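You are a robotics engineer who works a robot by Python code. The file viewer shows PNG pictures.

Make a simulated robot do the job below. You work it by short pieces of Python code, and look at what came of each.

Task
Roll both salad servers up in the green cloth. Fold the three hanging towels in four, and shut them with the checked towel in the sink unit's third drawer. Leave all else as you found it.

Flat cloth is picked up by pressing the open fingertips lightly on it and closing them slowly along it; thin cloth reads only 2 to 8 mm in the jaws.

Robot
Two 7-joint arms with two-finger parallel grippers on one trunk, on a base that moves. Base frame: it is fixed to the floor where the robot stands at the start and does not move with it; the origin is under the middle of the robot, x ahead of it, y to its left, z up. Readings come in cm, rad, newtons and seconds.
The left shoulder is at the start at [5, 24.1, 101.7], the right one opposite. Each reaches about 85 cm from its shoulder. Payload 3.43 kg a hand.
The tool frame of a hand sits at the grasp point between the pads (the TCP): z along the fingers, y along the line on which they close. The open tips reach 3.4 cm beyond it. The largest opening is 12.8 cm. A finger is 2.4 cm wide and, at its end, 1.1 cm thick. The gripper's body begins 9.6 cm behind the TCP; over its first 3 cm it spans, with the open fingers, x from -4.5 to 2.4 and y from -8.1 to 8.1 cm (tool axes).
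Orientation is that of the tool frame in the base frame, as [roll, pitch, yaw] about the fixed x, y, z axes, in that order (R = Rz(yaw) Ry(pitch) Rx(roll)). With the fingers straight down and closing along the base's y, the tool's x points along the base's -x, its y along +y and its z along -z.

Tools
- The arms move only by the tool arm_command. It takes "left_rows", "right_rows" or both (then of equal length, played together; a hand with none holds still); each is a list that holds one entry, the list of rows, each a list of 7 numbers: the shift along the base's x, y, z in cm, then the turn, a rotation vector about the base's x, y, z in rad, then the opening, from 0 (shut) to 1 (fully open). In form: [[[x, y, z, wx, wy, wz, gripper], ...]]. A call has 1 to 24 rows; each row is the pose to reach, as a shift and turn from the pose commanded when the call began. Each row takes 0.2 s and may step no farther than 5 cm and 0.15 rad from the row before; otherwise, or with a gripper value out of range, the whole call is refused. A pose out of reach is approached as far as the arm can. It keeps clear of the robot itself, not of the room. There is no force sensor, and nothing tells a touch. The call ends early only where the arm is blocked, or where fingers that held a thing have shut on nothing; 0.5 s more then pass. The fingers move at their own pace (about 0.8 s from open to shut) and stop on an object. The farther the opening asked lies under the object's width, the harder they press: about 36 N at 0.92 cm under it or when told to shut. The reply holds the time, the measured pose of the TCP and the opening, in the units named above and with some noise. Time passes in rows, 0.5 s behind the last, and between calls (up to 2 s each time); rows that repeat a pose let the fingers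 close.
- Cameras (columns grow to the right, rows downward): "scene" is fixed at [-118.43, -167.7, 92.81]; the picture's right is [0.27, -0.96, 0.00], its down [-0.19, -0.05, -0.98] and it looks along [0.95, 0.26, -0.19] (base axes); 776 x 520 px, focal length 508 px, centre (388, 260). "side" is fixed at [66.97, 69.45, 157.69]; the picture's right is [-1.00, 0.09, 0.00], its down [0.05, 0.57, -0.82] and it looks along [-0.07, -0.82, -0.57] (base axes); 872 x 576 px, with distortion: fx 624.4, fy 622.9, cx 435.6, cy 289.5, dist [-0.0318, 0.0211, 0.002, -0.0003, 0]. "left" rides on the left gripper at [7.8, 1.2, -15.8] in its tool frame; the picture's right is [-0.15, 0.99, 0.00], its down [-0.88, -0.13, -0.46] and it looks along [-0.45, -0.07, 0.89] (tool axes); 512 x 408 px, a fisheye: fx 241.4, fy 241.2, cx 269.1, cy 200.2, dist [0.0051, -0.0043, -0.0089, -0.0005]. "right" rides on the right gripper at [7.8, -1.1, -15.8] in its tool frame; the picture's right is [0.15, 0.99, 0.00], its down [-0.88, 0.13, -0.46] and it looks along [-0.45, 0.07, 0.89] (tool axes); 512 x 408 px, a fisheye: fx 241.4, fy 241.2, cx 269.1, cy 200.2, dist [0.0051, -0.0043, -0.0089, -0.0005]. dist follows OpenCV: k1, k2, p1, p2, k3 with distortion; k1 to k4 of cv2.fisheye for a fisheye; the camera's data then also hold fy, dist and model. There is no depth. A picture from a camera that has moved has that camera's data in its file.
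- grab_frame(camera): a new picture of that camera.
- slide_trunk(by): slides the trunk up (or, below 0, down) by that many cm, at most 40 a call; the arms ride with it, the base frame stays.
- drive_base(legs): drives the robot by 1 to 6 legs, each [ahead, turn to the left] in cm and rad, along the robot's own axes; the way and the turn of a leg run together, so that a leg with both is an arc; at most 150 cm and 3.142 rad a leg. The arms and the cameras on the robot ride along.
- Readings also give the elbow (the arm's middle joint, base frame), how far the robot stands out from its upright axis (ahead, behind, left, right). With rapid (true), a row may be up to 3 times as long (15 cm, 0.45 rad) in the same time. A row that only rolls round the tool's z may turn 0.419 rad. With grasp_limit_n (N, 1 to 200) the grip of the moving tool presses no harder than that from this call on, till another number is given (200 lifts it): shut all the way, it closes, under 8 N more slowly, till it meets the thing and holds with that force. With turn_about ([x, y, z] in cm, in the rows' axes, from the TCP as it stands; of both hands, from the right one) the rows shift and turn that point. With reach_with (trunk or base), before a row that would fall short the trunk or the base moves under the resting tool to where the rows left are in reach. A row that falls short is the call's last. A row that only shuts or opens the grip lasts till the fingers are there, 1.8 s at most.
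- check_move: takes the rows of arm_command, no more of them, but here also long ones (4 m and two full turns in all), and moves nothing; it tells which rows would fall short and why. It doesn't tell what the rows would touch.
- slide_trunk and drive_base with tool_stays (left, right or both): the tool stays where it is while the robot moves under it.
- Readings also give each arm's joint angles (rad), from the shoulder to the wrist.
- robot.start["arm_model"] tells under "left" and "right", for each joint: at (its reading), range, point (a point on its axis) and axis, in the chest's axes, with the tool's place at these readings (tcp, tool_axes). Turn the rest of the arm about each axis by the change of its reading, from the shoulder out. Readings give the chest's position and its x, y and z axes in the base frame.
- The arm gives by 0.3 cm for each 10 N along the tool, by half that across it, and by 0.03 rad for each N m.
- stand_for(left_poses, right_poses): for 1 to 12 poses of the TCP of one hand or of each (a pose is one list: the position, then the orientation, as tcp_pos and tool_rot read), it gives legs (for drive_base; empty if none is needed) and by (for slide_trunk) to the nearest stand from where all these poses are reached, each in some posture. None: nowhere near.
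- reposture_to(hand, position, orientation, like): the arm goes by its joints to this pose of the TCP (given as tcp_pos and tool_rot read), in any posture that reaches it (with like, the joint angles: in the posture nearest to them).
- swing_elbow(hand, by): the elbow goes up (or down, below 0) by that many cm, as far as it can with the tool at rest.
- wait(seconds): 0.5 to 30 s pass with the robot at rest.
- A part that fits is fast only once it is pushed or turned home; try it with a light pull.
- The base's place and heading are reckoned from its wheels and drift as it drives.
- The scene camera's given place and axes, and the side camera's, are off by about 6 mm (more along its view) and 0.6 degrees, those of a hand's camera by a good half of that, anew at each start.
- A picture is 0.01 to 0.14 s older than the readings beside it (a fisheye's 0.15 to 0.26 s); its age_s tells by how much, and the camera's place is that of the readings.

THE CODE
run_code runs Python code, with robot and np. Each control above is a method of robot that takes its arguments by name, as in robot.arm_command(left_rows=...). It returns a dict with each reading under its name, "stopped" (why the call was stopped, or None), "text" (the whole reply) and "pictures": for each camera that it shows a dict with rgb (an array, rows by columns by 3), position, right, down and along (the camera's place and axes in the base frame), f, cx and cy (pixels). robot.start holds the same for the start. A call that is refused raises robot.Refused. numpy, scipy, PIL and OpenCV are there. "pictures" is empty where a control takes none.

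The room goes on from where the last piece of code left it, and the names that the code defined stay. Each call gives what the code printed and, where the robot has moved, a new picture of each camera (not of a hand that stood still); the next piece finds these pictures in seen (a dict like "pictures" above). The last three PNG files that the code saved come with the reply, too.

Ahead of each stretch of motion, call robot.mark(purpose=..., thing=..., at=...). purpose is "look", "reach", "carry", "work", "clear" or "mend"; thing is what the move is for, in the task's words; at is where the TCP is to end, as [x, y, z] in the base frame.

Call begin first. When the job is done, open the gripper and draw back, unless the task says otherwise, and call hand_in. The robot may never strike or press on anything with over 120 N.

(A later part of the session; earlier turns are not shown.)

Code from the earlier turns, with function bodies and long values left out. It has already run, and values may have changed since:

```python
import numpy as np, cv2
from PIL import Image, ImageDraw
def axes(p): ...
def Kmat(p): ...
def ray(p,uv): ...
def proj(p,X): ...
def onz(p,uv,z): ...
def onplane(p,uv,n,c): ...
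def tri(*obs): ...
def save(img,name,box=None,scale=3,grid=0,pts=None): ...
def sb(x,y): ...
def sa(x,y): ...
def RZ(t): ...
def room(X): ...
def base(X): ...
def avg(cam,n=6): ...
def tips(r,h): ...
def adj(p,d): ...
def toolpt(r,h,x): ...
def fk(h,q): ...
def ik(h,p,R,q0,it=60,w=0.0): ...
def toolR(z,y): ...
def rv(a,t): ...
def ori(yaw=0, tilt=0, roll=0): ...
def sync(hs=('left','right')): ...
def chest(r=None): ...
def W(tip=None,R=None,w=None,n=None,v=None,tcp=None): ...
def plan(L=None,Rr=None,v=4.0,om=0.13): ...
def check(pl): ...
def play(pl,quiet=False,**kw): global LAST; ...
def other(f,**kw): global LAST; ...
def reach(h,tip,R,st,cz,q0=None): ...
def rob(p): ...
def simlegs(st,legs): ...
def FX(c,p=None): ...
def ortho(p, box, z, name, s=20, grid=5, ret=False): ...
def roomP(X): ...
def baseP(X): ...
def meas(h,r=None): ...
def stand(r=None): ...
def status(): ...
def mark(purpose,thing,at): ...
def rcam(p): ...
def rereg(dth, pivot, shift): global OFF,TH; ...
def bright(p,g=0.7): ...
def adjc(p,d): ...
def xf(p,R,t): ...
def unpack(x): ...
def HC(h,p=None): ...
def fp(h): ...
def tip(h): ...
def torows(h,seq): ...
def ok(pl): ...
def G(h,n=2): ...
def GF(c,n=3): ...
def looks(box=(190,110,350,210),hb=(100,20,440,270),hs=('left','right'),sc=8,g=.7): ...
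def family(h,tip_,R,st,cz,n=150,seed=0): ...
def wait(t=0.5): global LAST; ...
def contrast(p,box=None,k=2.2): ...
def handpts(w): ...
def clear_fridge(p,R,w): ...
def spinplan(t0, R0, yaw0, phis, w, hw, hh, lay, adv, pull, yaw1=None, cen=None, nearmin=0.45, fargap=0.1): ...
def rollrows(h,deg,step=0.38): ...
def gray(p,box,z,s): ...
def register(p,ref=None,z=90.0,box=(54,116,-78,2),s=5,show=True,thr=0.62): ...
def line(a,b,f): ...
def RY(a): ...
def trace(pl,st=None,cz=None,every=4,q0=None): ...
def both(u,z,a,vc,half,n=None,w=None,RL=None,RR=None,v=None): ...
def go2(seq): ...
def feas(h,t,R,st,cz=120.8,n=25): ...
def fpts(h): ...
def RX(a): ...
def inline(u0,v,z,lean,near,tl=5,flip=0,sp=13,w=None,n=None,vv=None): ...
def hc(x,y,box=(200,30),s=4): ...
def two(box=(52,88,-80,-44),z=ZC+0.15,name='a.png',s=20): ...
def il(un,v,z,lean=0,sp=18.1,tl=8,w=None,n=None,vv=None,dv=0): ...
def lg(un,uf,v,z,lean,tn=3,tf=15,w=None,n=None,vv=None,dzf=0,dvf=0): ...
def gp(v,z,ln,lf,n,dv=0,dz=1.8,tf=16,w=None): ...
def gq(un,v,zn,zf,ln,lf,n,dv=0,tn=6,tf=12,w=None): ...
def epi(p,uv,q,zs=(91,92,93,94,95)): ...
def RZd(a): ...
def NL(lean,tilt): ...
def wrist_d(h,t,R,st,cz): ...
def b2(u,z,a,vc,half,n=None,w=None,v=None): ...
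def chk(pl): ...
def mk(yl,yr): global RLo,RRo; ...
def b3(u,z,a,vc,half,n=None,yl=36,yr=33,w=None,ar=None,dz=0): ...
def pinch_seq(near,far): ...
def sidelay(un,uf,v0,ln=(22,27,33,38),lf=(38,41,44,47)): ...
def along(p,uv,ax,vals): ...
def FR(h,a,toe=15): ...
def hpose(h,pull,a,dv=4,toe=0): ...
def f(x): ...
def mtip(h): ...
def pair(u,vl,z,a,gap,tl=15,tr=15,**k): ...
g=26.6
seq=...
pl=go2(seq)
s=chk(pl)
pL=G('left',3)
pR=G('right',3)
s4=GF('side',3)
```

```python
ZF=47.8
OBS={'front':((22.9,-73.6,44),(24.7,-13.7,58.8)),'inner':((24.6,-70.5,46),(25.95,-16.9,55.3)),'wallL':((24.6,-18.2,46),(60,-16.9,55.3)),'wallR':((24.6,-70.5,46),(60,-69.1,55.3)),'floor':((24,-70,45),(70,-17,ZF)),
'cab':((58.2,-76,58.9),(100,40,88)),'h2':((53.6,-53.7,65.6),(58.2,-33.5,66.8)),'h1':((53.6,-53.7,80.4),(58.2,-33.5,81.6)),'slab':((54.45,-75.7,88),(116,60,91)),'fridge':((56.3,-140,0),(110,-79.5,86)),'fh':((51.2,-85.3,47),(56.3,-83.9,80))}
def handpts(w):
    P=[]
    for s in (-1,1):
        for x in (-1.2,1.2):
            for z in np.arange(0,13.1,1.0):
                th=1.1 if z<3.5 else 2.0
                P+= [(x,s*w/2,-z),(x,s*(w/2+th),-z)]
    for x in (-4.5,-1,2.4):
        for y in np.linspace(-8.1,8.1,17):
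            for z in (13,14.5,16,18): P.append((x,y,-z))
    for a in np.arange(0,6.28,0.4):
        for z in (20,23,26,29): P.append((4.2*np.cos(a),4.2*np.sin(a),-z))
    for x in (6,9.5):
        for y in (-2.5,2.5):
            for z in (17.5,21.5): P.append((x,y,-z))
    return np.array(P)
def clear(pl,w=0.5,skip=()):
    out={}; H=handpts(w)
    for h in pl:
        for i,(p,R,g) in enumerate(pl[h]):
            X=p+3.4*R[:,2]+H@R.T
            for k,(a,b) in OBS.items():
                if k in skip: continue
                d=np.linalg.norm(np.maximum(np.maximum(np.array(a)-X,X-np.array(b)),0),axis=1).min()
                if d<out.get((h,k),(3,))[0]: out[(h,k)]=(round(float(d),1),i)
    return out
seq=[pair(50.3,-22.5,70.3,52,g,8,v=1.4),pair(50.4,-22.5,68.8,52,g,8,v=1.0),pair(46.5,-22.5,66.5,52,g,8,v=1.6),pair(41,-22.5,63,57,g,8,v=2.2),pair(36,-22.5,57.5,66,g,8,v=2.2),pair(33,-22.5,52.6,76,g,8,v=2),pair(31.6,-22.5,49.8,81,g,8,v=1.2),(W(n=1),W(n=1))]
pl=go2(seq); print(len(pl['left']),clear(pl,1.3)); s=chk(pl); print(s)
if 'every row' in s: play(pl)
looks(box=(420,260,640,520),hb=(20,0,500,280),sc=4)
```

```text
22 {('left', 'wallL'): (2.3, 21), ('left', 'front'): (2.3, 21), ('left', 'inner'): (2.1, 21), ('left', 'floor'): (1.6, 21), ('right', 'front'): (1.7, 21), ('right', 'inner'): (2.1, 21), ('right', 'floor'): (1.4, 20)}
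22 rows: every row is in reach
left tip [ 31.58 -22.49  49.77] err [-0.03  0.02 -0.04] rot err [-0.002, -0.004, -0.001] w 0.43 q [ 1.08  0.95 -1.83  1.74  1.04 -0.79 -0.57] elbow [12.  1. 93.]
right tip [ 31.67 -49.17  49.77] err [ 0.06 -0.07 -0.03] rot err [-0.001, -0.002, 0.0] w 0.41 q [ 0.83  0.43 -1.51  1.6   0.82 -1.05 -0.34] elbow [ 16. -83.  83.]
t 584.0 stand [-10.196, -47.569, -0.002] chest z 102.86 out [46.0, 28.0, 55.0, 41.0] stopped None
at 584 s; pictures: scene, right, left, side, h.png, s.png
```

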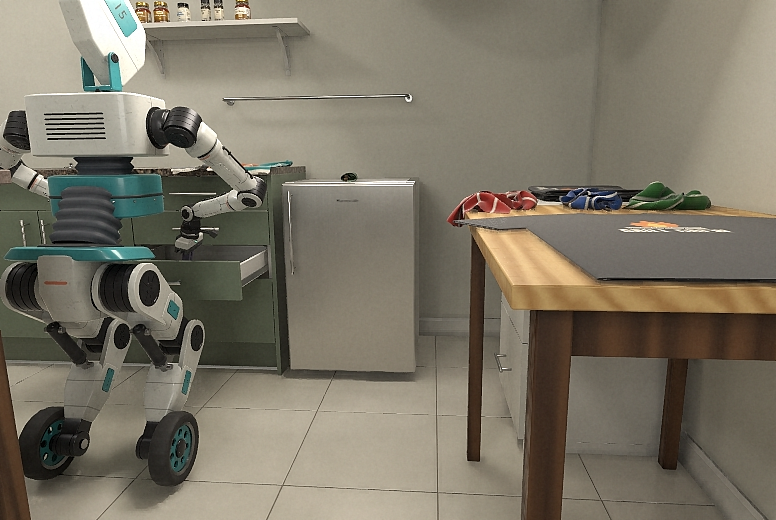

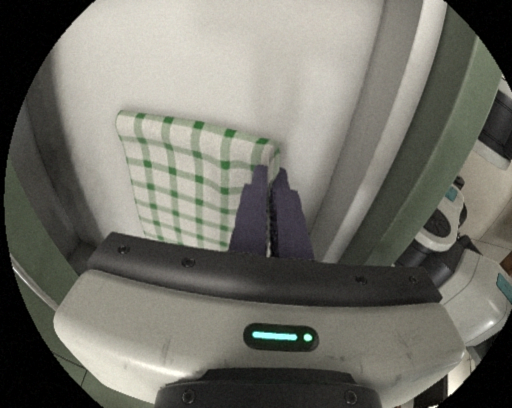

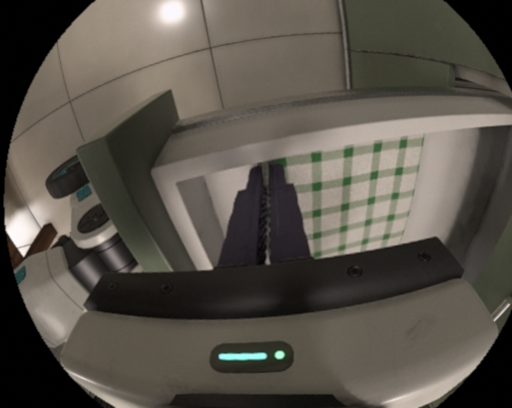

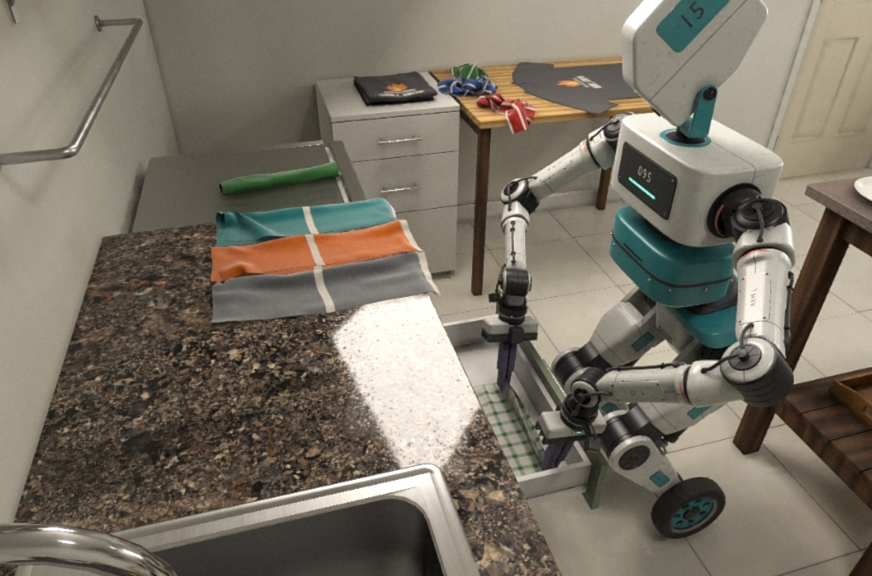

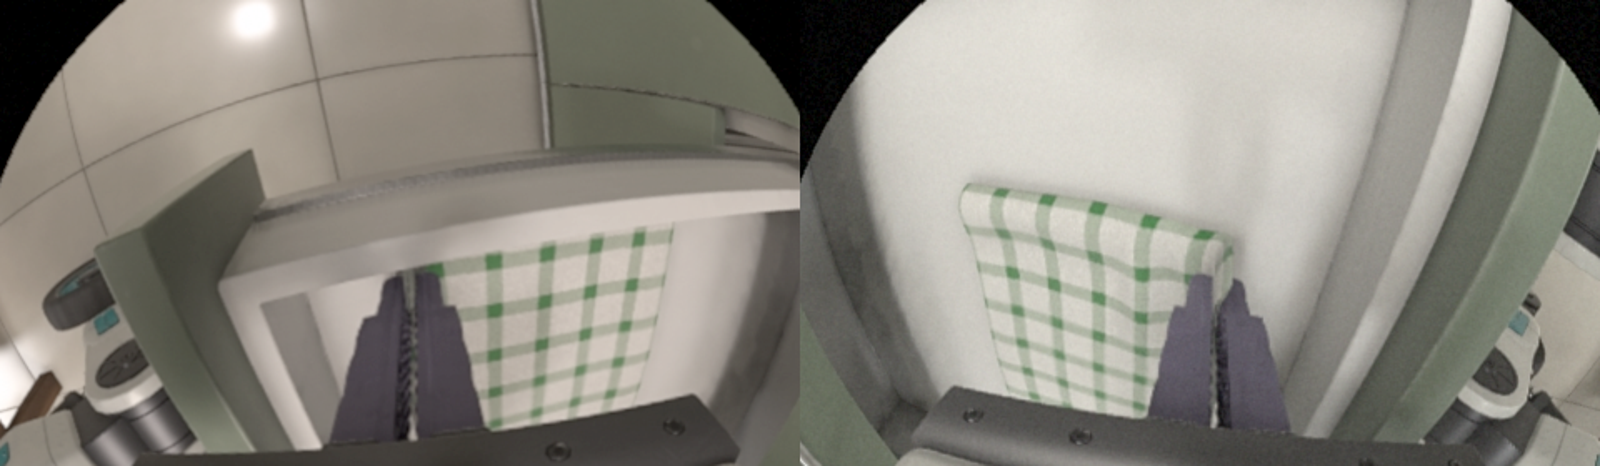

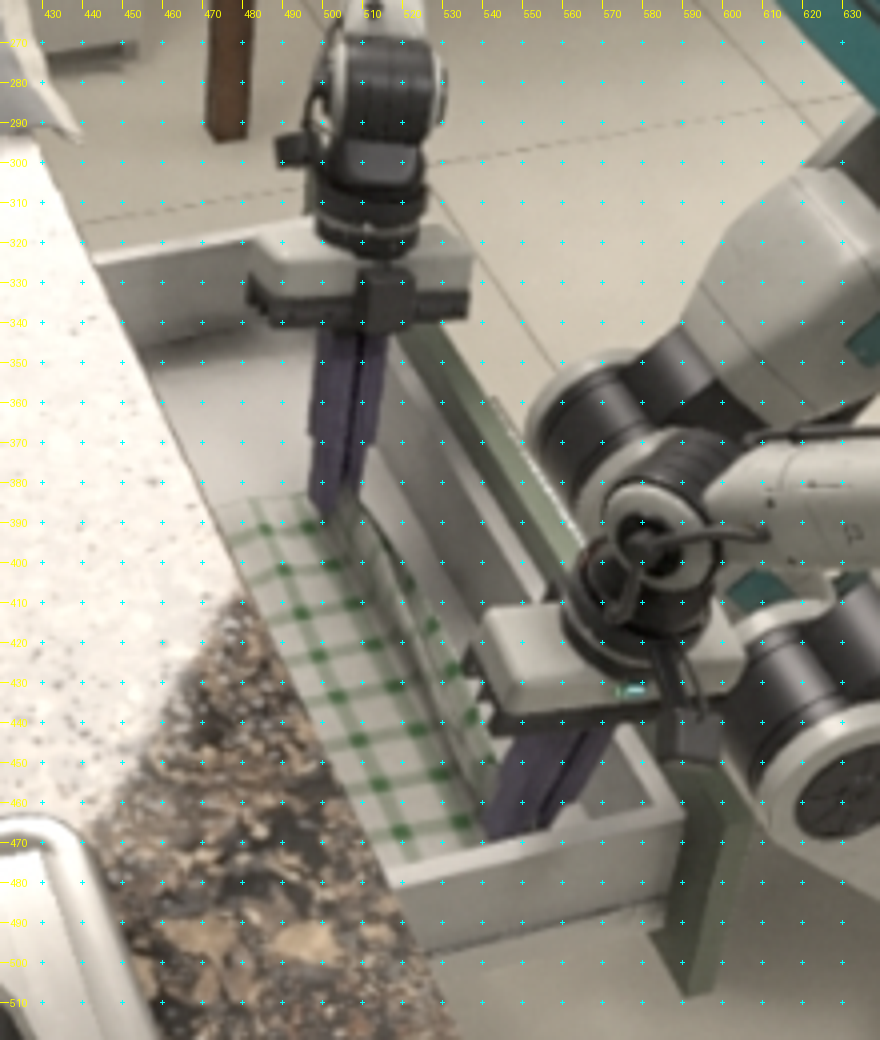

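```python
mark('clear','checked towel',(30.5,-22.5,58))
seq=[(W(w=2.2,n=2),W(w=2.2,n=2)),pair(30.9,-22.5,54,81,g,8,v=1.5)]
pl=go2(seq); print(clear(pl,2.2))
seq2=[(W((35,-26,63.5),FR('left',68,12),w=3),W((35,-49,63.5),FR('right',68,15),w=3)),(W((44,-35,79),FR('left',32,15),w=6),W((44,-47.5,79),FR('right',32,15),w=6)),pair(47.5,-39,91,0,7.3,w=8),(W(n=1),W(n=1))]
pl=go2(seq+seq2); print(len(pl['left']),clear(pl,2.2)); s=chk(pl); print(s)
if 'every row' in s:
    play(pl)
looks(box=(380,200,640,520),hb=(20,0,500,280),sc=4)
```

```text
{('left', 'front'): (2.3, 4), ('left', 'inner'): (1.6, 0), ('left', 'wallL'): (2.2, 0), ('left', 'floor'): (1.5, 1), ('right', 'front'): (1.7, 1), ('right', 'inner'): (1.6, 3), ('right', 'floor'): (1.3, 0)}
20 {('left', 'front'): (2.3, 4), ('left', 'inner'): (1.6, 0), ('left', 'wallL'): (2.2, 0), ('left', 'floor'): (1.5, 1), ('right', 'front'): (1.7, 1), ('right', 'inner'): (1.6, 3), ('right', 'floor'): (1.3, 0)}
20 rows: every row is in reach
left tip [ 47.42 -39.03  90.94] err [-0.08 -0.02 -0.06] rot err [-0.004, 0.001, -0.002] w 8.04 q [ 1.16  0.8  -1.57  2.24 -0.44 -1.18  0.07] elbow [16. -3. 94.]
right tip [ 47.52 -46.27  91.  ] err [0.02 0.02 0.01] rot err [-0.003, 0.001, 0.001] w 8.02 q [ 1.14  0.45 -1.56  2.07 -0.41 -1.35 -0.04] elbow [ 21. -83.  91.]
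t 589.7 stand [-10.196, -47.569, -0.002] chest z 102.8 out [58.0, 28.0, 51.0, 41.0] stopped None
at 590 s; pictures: scene, right, left, side, h.png, s.png
```

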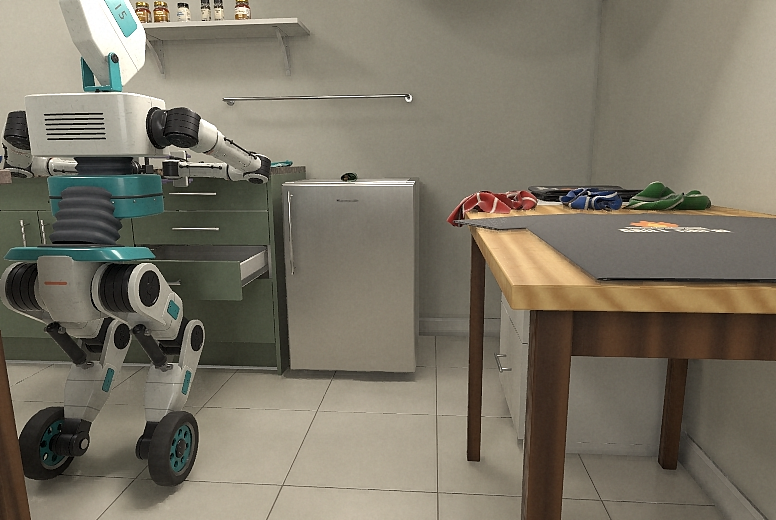

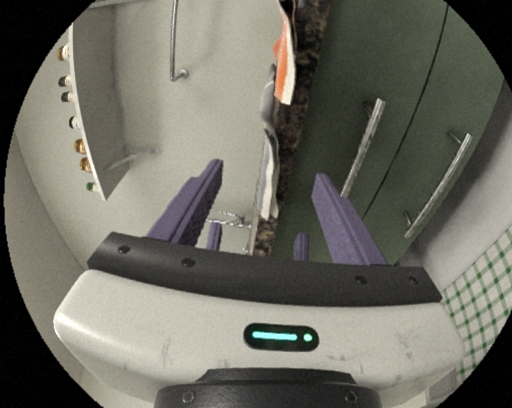

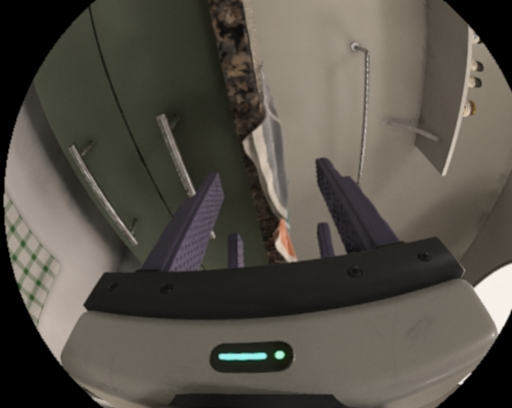

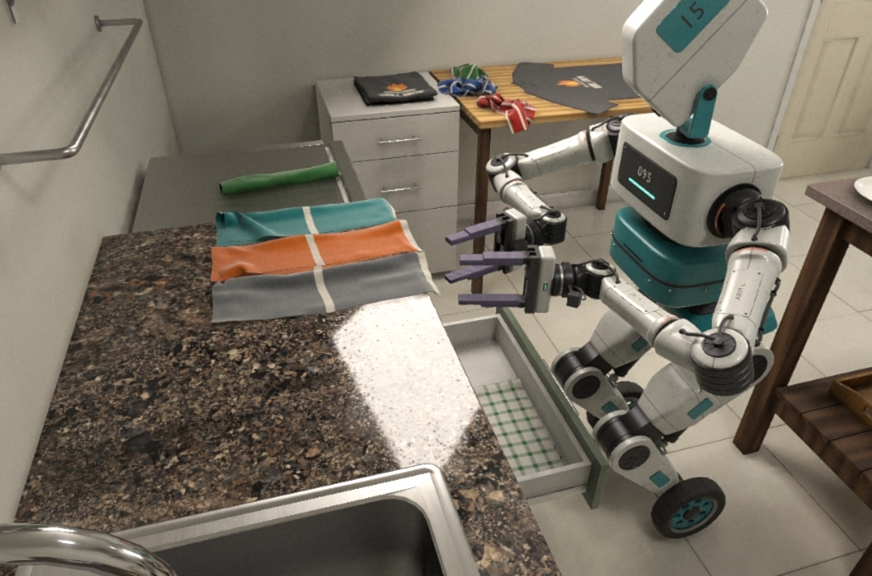

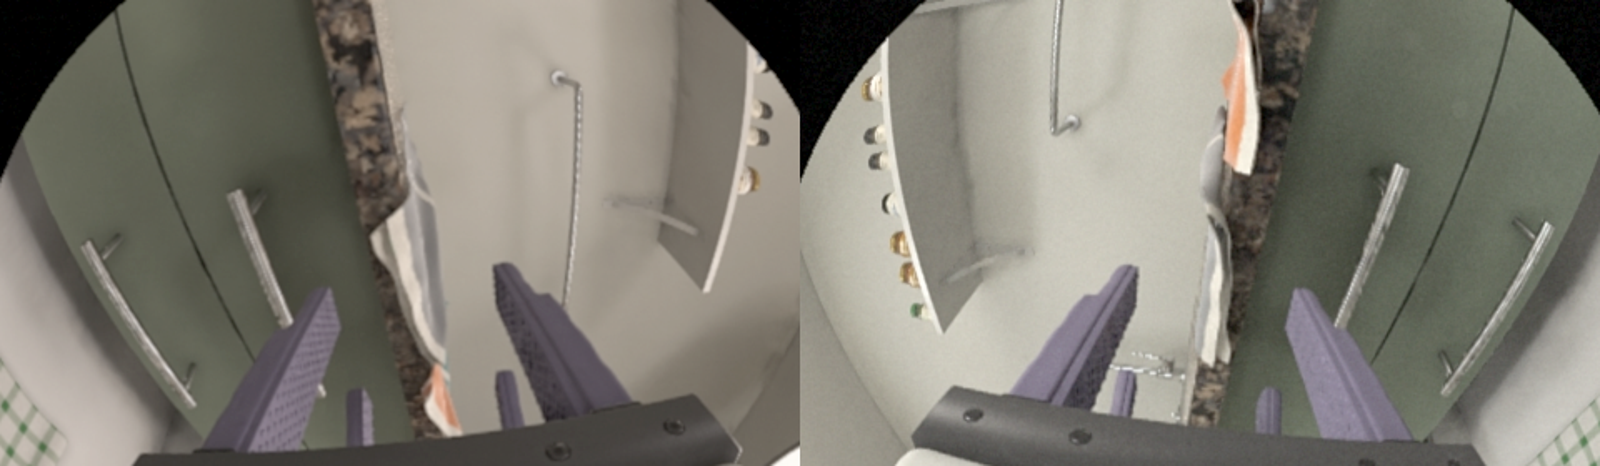

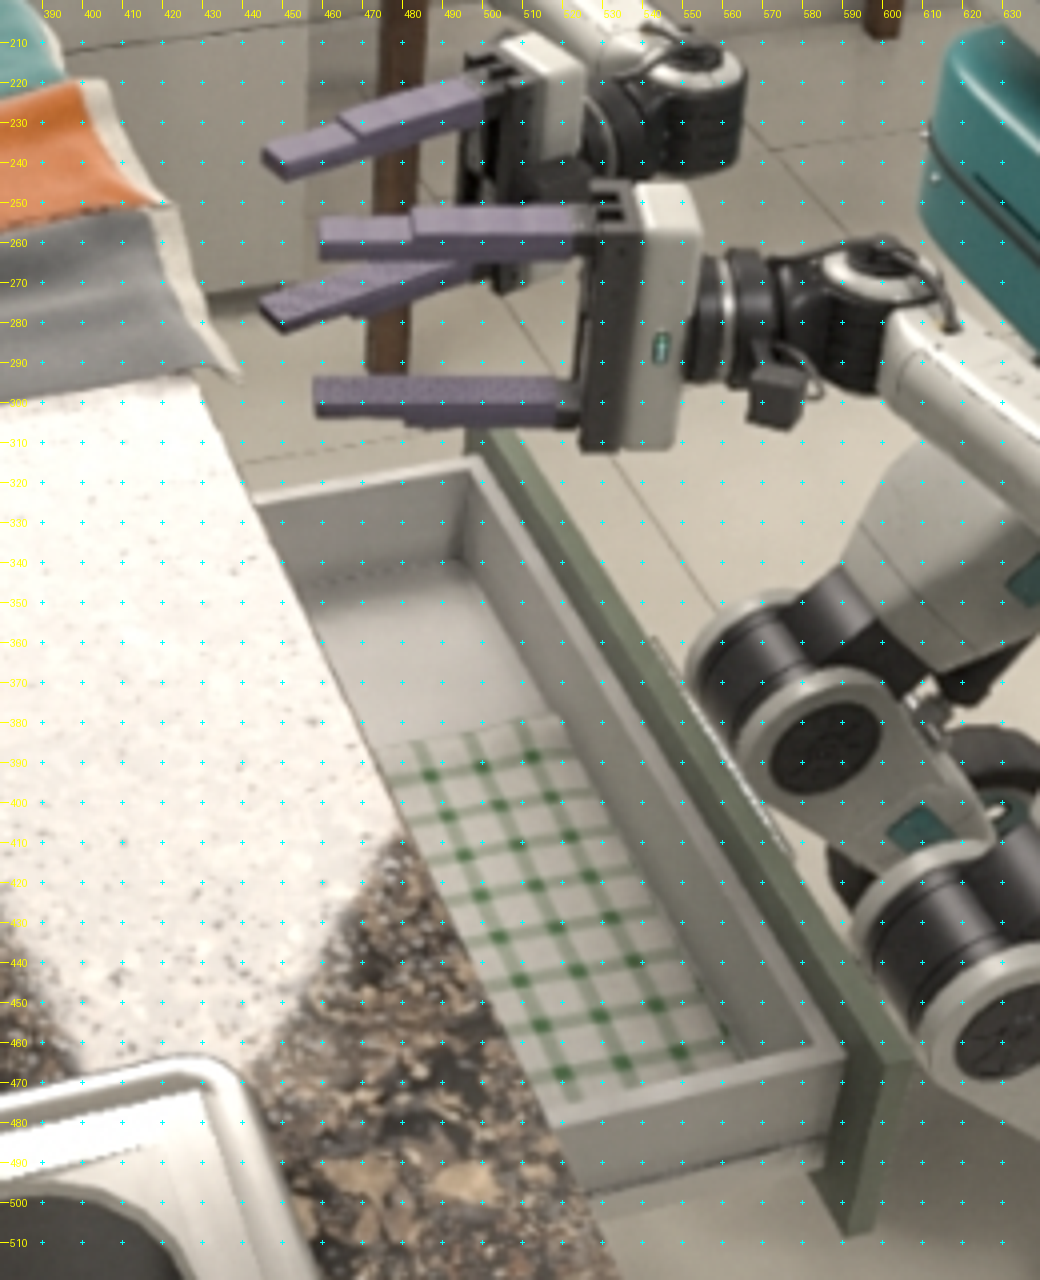

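```python
pL=G('left',4); pR=G('right',4); s5=GF('side',4)
save(bright(pL,.6),'a.png',(225,90,305,250),8,10)
save(bright(pR,.6),'b.png',(240,70,320,230),8,10)
two_=[]
for i,(p,nm) in enumerate(((pL,'l'),(pR,'r'),(s5,'s'))):
    img,U,V=ortho(p,(22,60,-72,-14),48.5,'x.png',s=8,ret=True); two_.append((255*(img/255.)**0.6).astype('u1'))
im=Image.fromarray(np.hstack(two_)); d=ImageDraw.Draw(im)
for k in range(3):
    for a in range(25,60,5):
        d.text((k*464+2,(60-a)*8-5),str(a),fill=(255,255,0))
        for b in range(-70,-14,5):
            x=k*464+(-14-b)*8;y=(60-a)*8; d.line([x-2,y,x+2,y],fill=(255,0,0)); d.line([x,y-2,x,y+2],fill=(255,0,0))
            if a==25: d.text((x-8,2),str(b),fill=(255,255,0))
im.save('c.png')
```

```text
at 590 s; pictures: a.png, b.png, c.png
```

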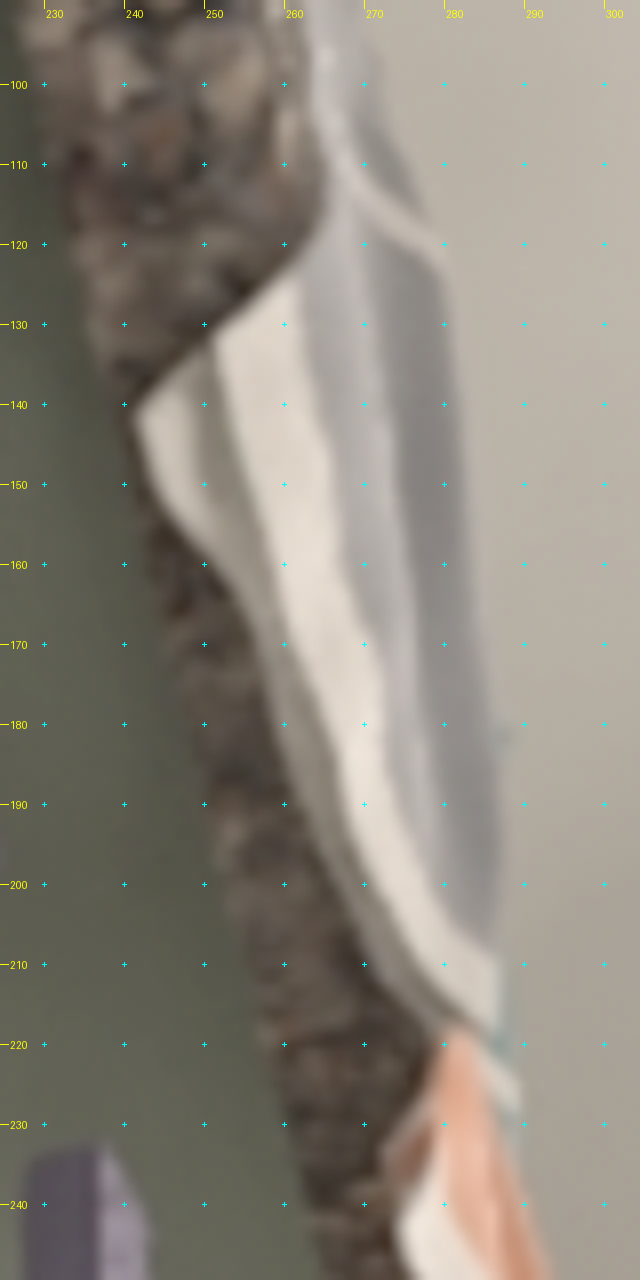

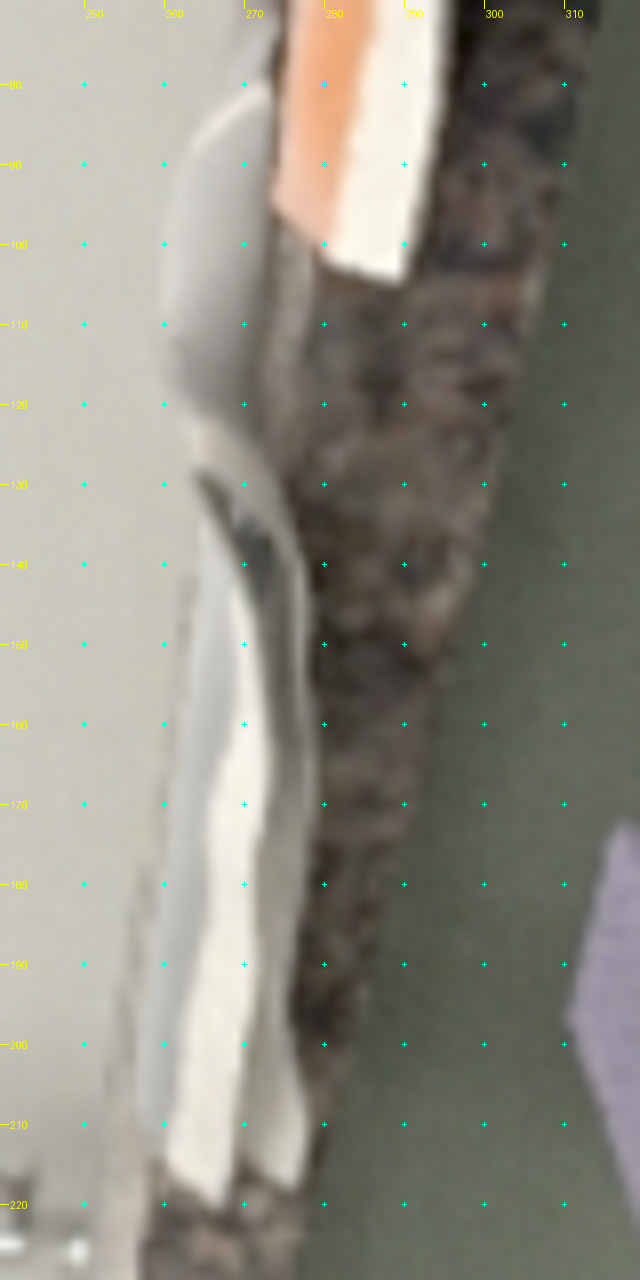

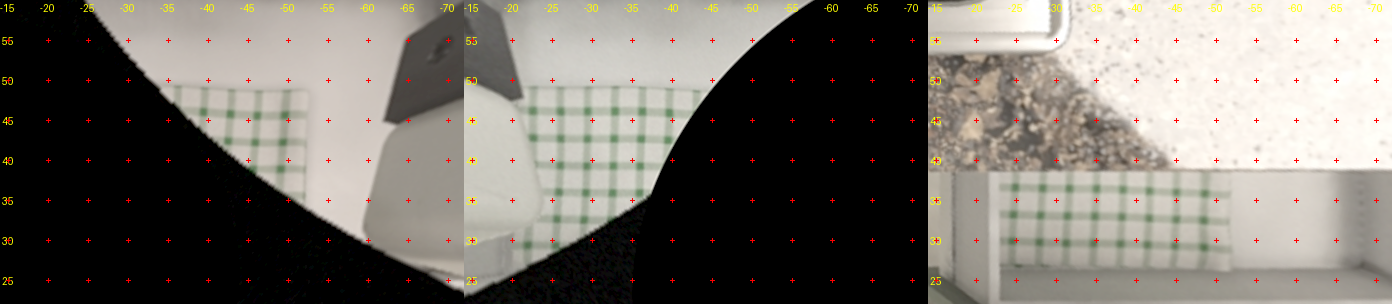

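```python
print('upper L',tri((pL,(251,131)),(pR,(267,220.5))),'lower L',tri((pL,(241.5,141)),(pR,(276,218))),'fold',tri((pL,(286.5,219)),(pR,(263.5,127))))
ortho(s5,(48,98,-80,-30),91.5,'a.png',s=18,grid=5)
```

```text
upper L (array([ 51.63, -36.49,  89.94]), [0.07, 0.07]) lower L (array([ 51.47, -37.3 ,  88.9 ]), [0.08, 0.08]) fold (array([ 51.78, -49.02,  92.09]), [0.03, 0.03])
at 590 s; pictures: a.png
```

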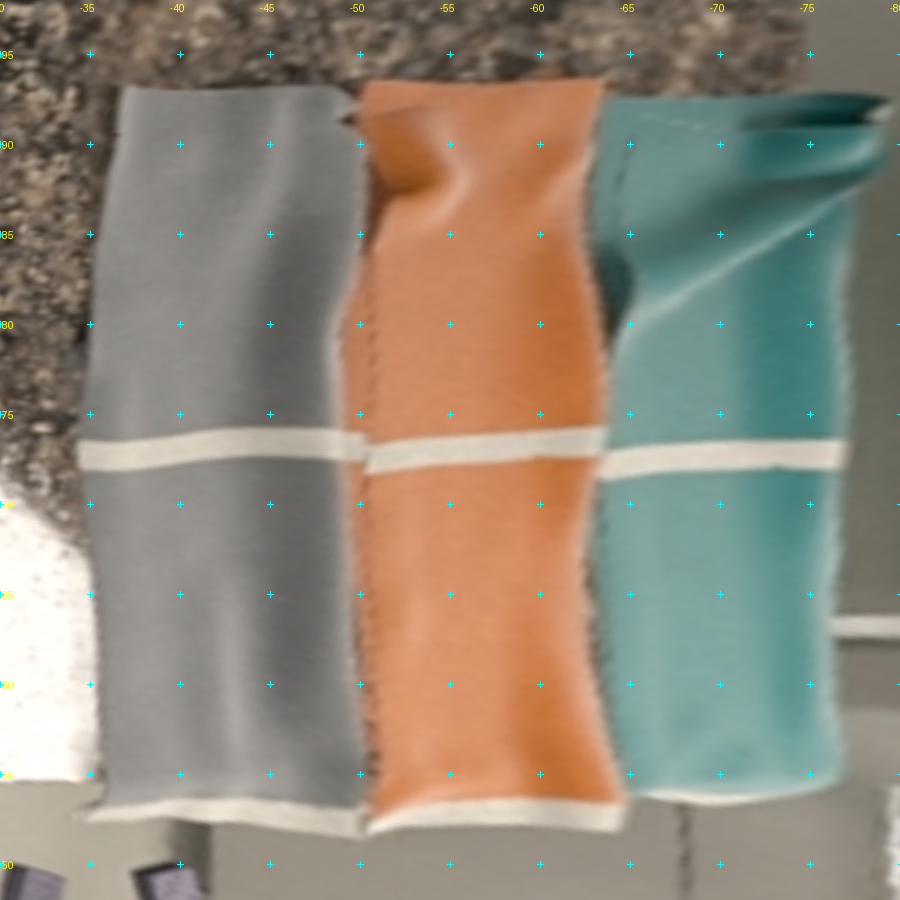

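```python
mark('reach','grey towel',(50.3,-38.4,91.2))
gg=7.2
pl=go2([pair(53.55,-39.3,91.2,0,gg,v=2.5),(W(n=1),W(n=1)),(W(w=0,n=1),W(w=0,n=1)),(W(n=1),W(n=1))])
s=chk(pl); print(s,clear(pl,1))
if 'every row' in s: play(pl)
looks(box=(380,220,520,330),hb=(190,90,350,250),sc=7)
```

```text
6 rows: every row is in reach {('left', 'slab'): (0.6, 5), ('right', 'slab'): (0.6, 5)}
left tip [ 53.51 -39.28  91.14] err [-0.03  0.03 -0.06] rot err [-0.005, 0.001, -0.002] w 0.29 q [ 1.21  0.74 -1.54  2.02 -0.39 -1.03  0.1 ] elbow [17. -4. 94.]
right tip [ 53.59 -46.51  91.19] err [ 0.04 -0.01  0.  ] rot err [-0.003, 0.002, 0.001] w 0.26 q [ 1.2   0.44 -1.54  1.88 -0.36 -1.18  0.02] elbow [ 22. -83.  92.]
t 593.6 stand [-10.196, -47.569, -0.002] chest z 102.81 out [64.0, 28.0, 49.0, 41.0] stopped None
at 594 s; pictures: scene, right, left, side, h.png, s.png
```

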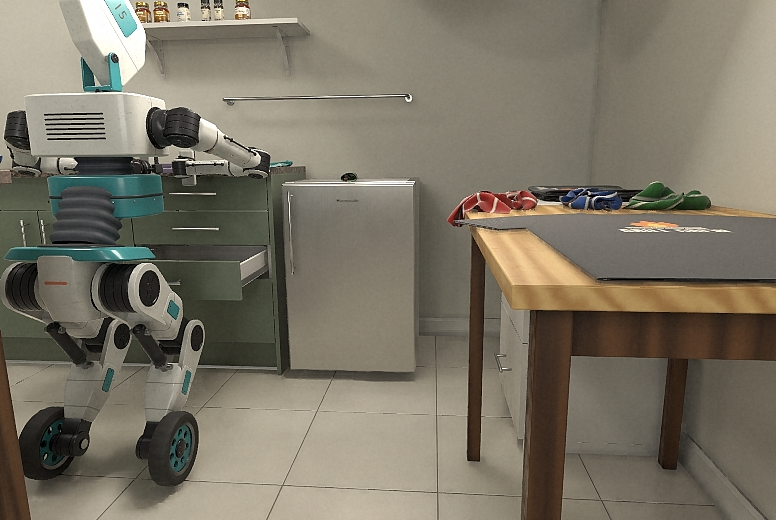

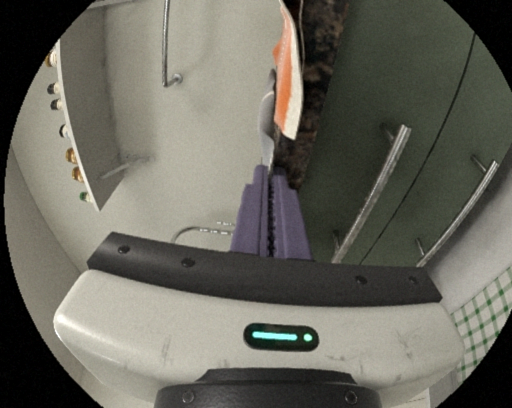

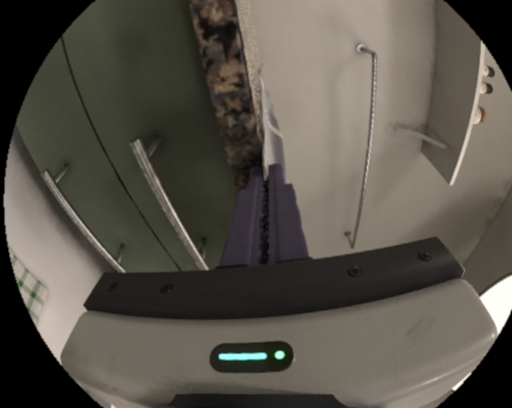

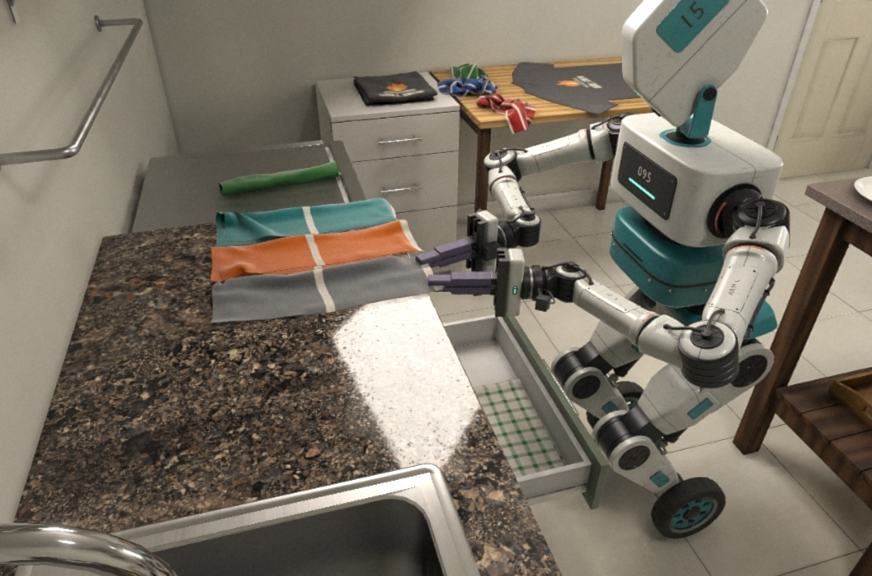

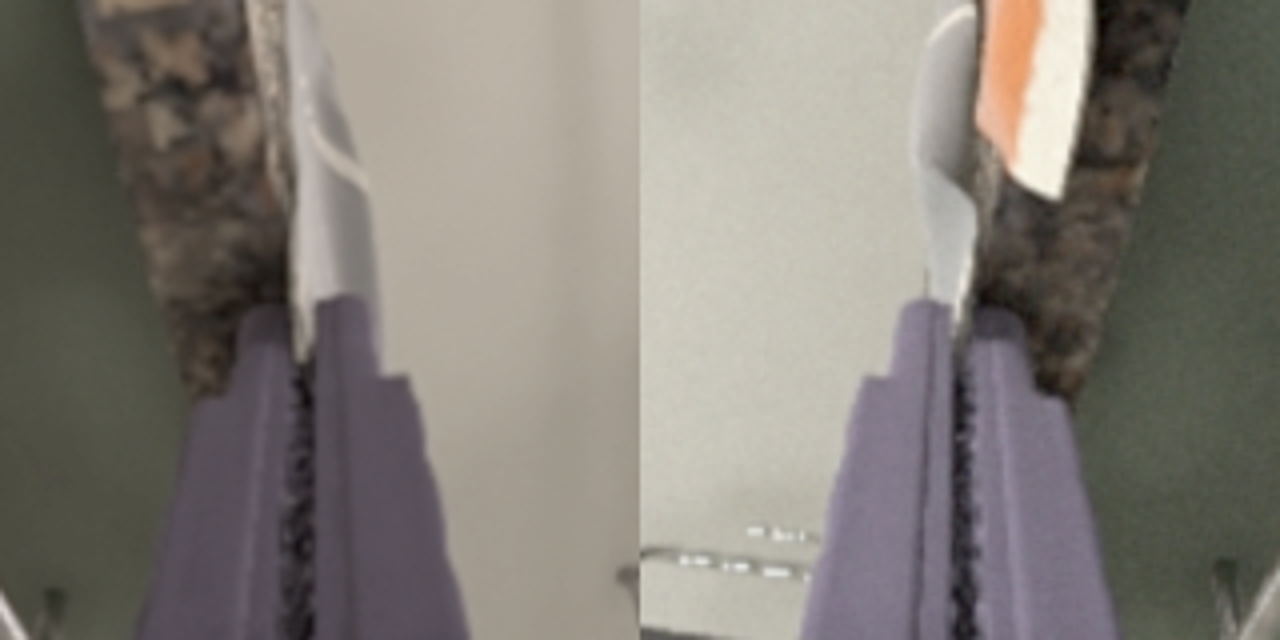

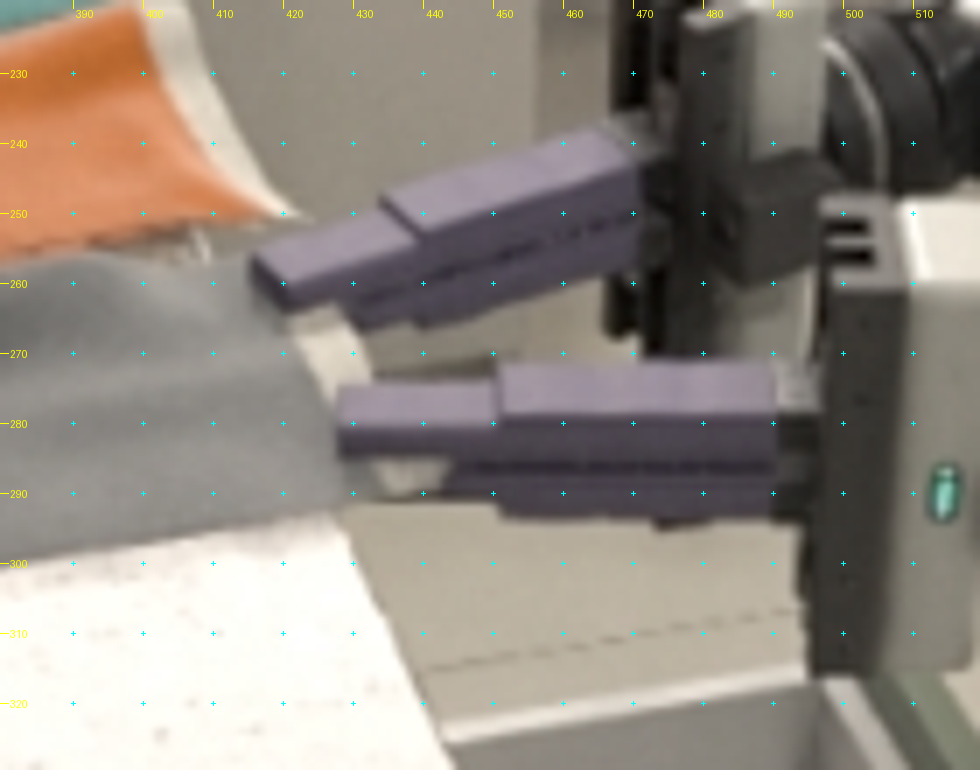

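```python
mark('carry','grey towel',(29,-24.3,95))
seq=[pair(51,-39.1,95.5,8,gg,v=2),pair(47.5,-38,106,20,gg,v=3),pair(45.5,-36.5,119,32,gg,v=3.5),pair(44,-35.5,127.5,40,gg,v=2.5),pair(41,-34.5,129,45,gg,v=1.6),pair(37,-31.5,122,55,gg,v=2.8),pair(32,-26.5,103,70,gg,v=3.8),pair(29.6,-24.3,93,76,gg,v=2),(W(n=1),W(n=1))]
pl=go2(seq); print(len(pl['left']),clear(pl)); s=chk(pl); print(s)
if 'every row' in s: 
    play(pl)
    looks(box=(420,150,660,520),hb=(20,0,500,280),sc=3)
```

```text
35 {('left', 'slab'): (1.5, 0), ('right', 'slab'): (1.5, 0)}
35 rows: every row is in reach
left tip [ 29.53 -24.3   92.86] err [-0.07  0.   -0.14] rot err [-0.001, 0.001, 0.002] w 0.29 q [ 1.81  1.22 -1.28  2.14  1.88 -1.6  -0.61] elbow [  7.   5. 106.]
right tip [ 29.6  -31.48  92.97] err [-0.01  0.02 -0.03] rot err [-0.003, -0.004, 0.002] w 0.26 q [ 1.79 -0.08 -1.29  1.55  1.52 -1.59  0.04] elbow [ 25. -67. 110.]
t 601.5 stand [-10.196, -47.569, -0.002] chest z 102.82 out [43.0, 28.0, 59.0, 30.0] stopped None
at 603 s; pictures: scene, right, left, side, h.png, s.png
```

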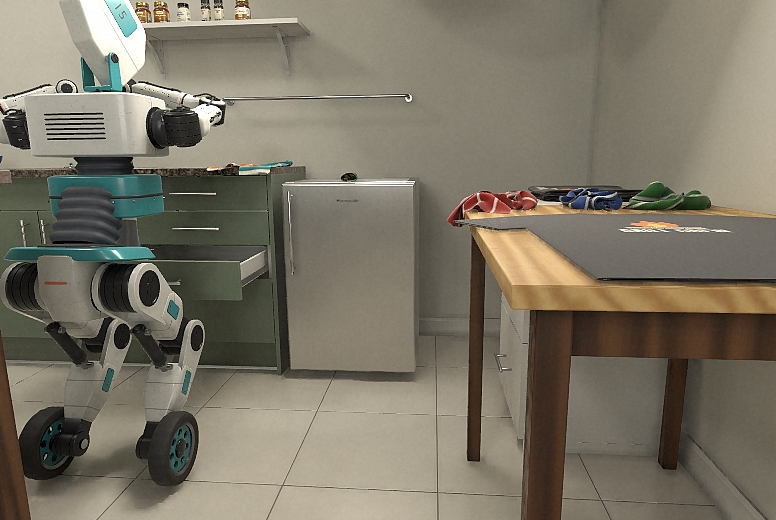

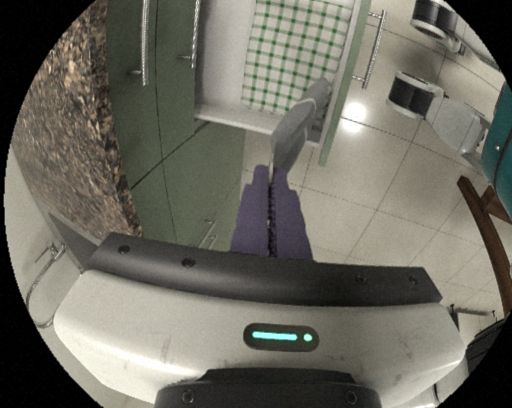

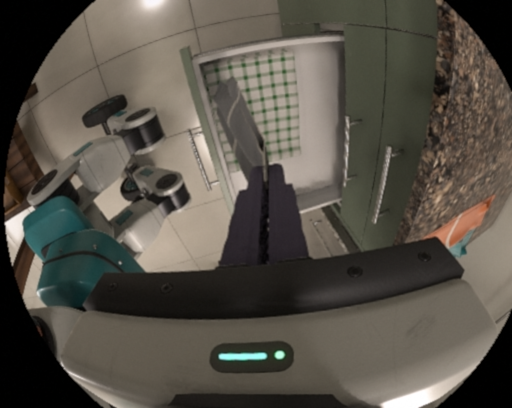

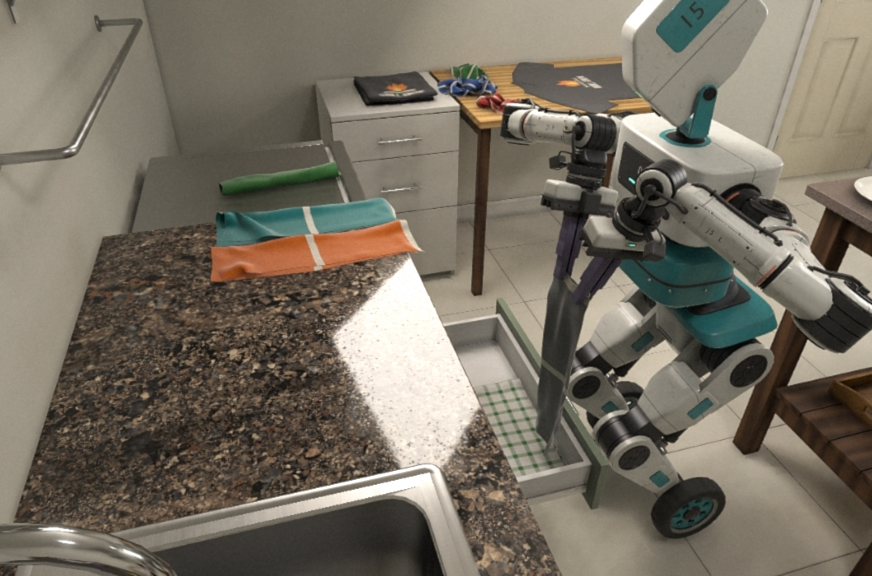

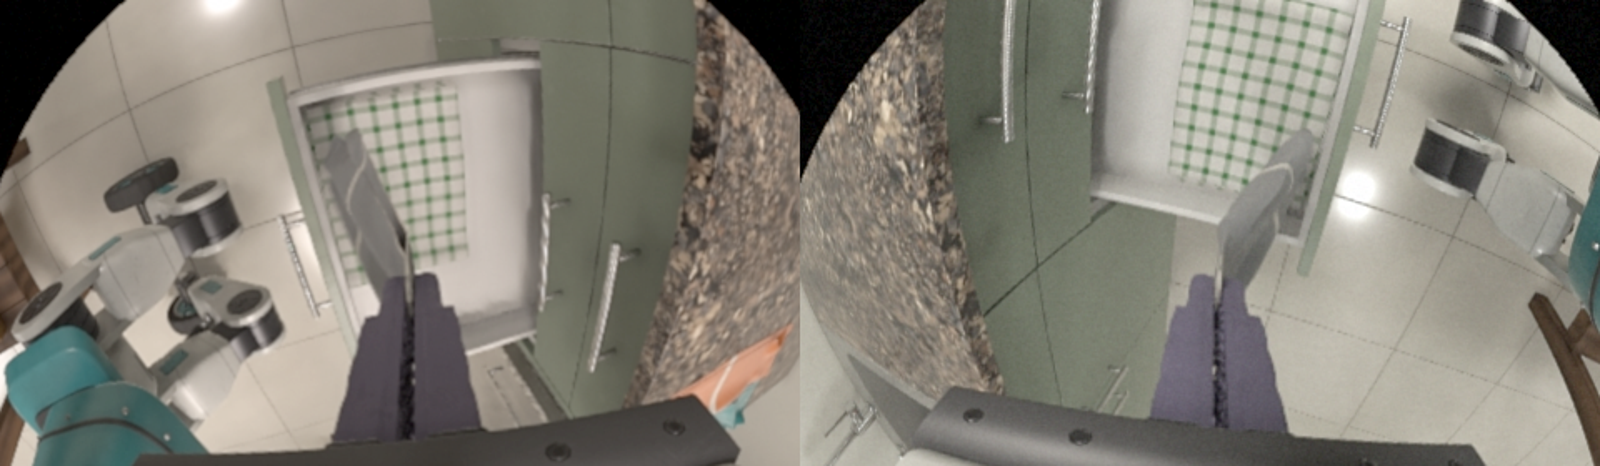

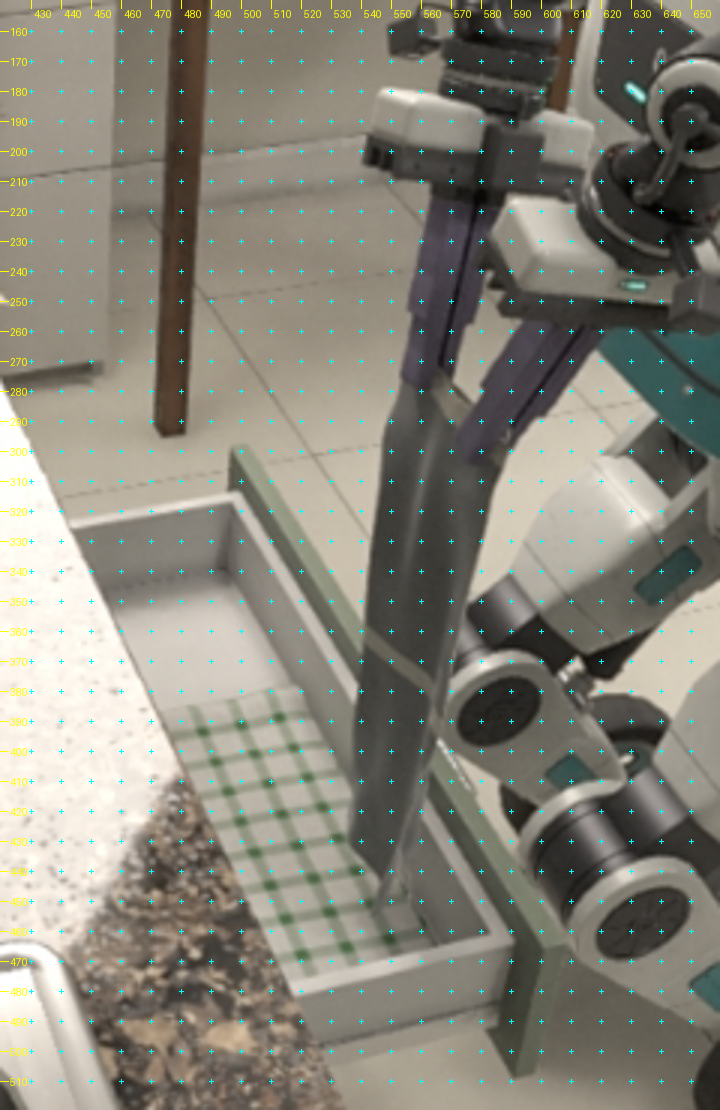

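```python
pL=G('left',4); pR=G('right',4); s6=GF('side',4)
save(bright(pL,.55),'a.png',(195,60,285,180),9,10)
save(bright(pR,.6),'b.png',(260,60,350,180),9,10)
save(bright(s6,.6),'c.png',(515,350,595,470),9,10)
```

```text
at 603 s; pictures: a.png, b.png, c.png
```

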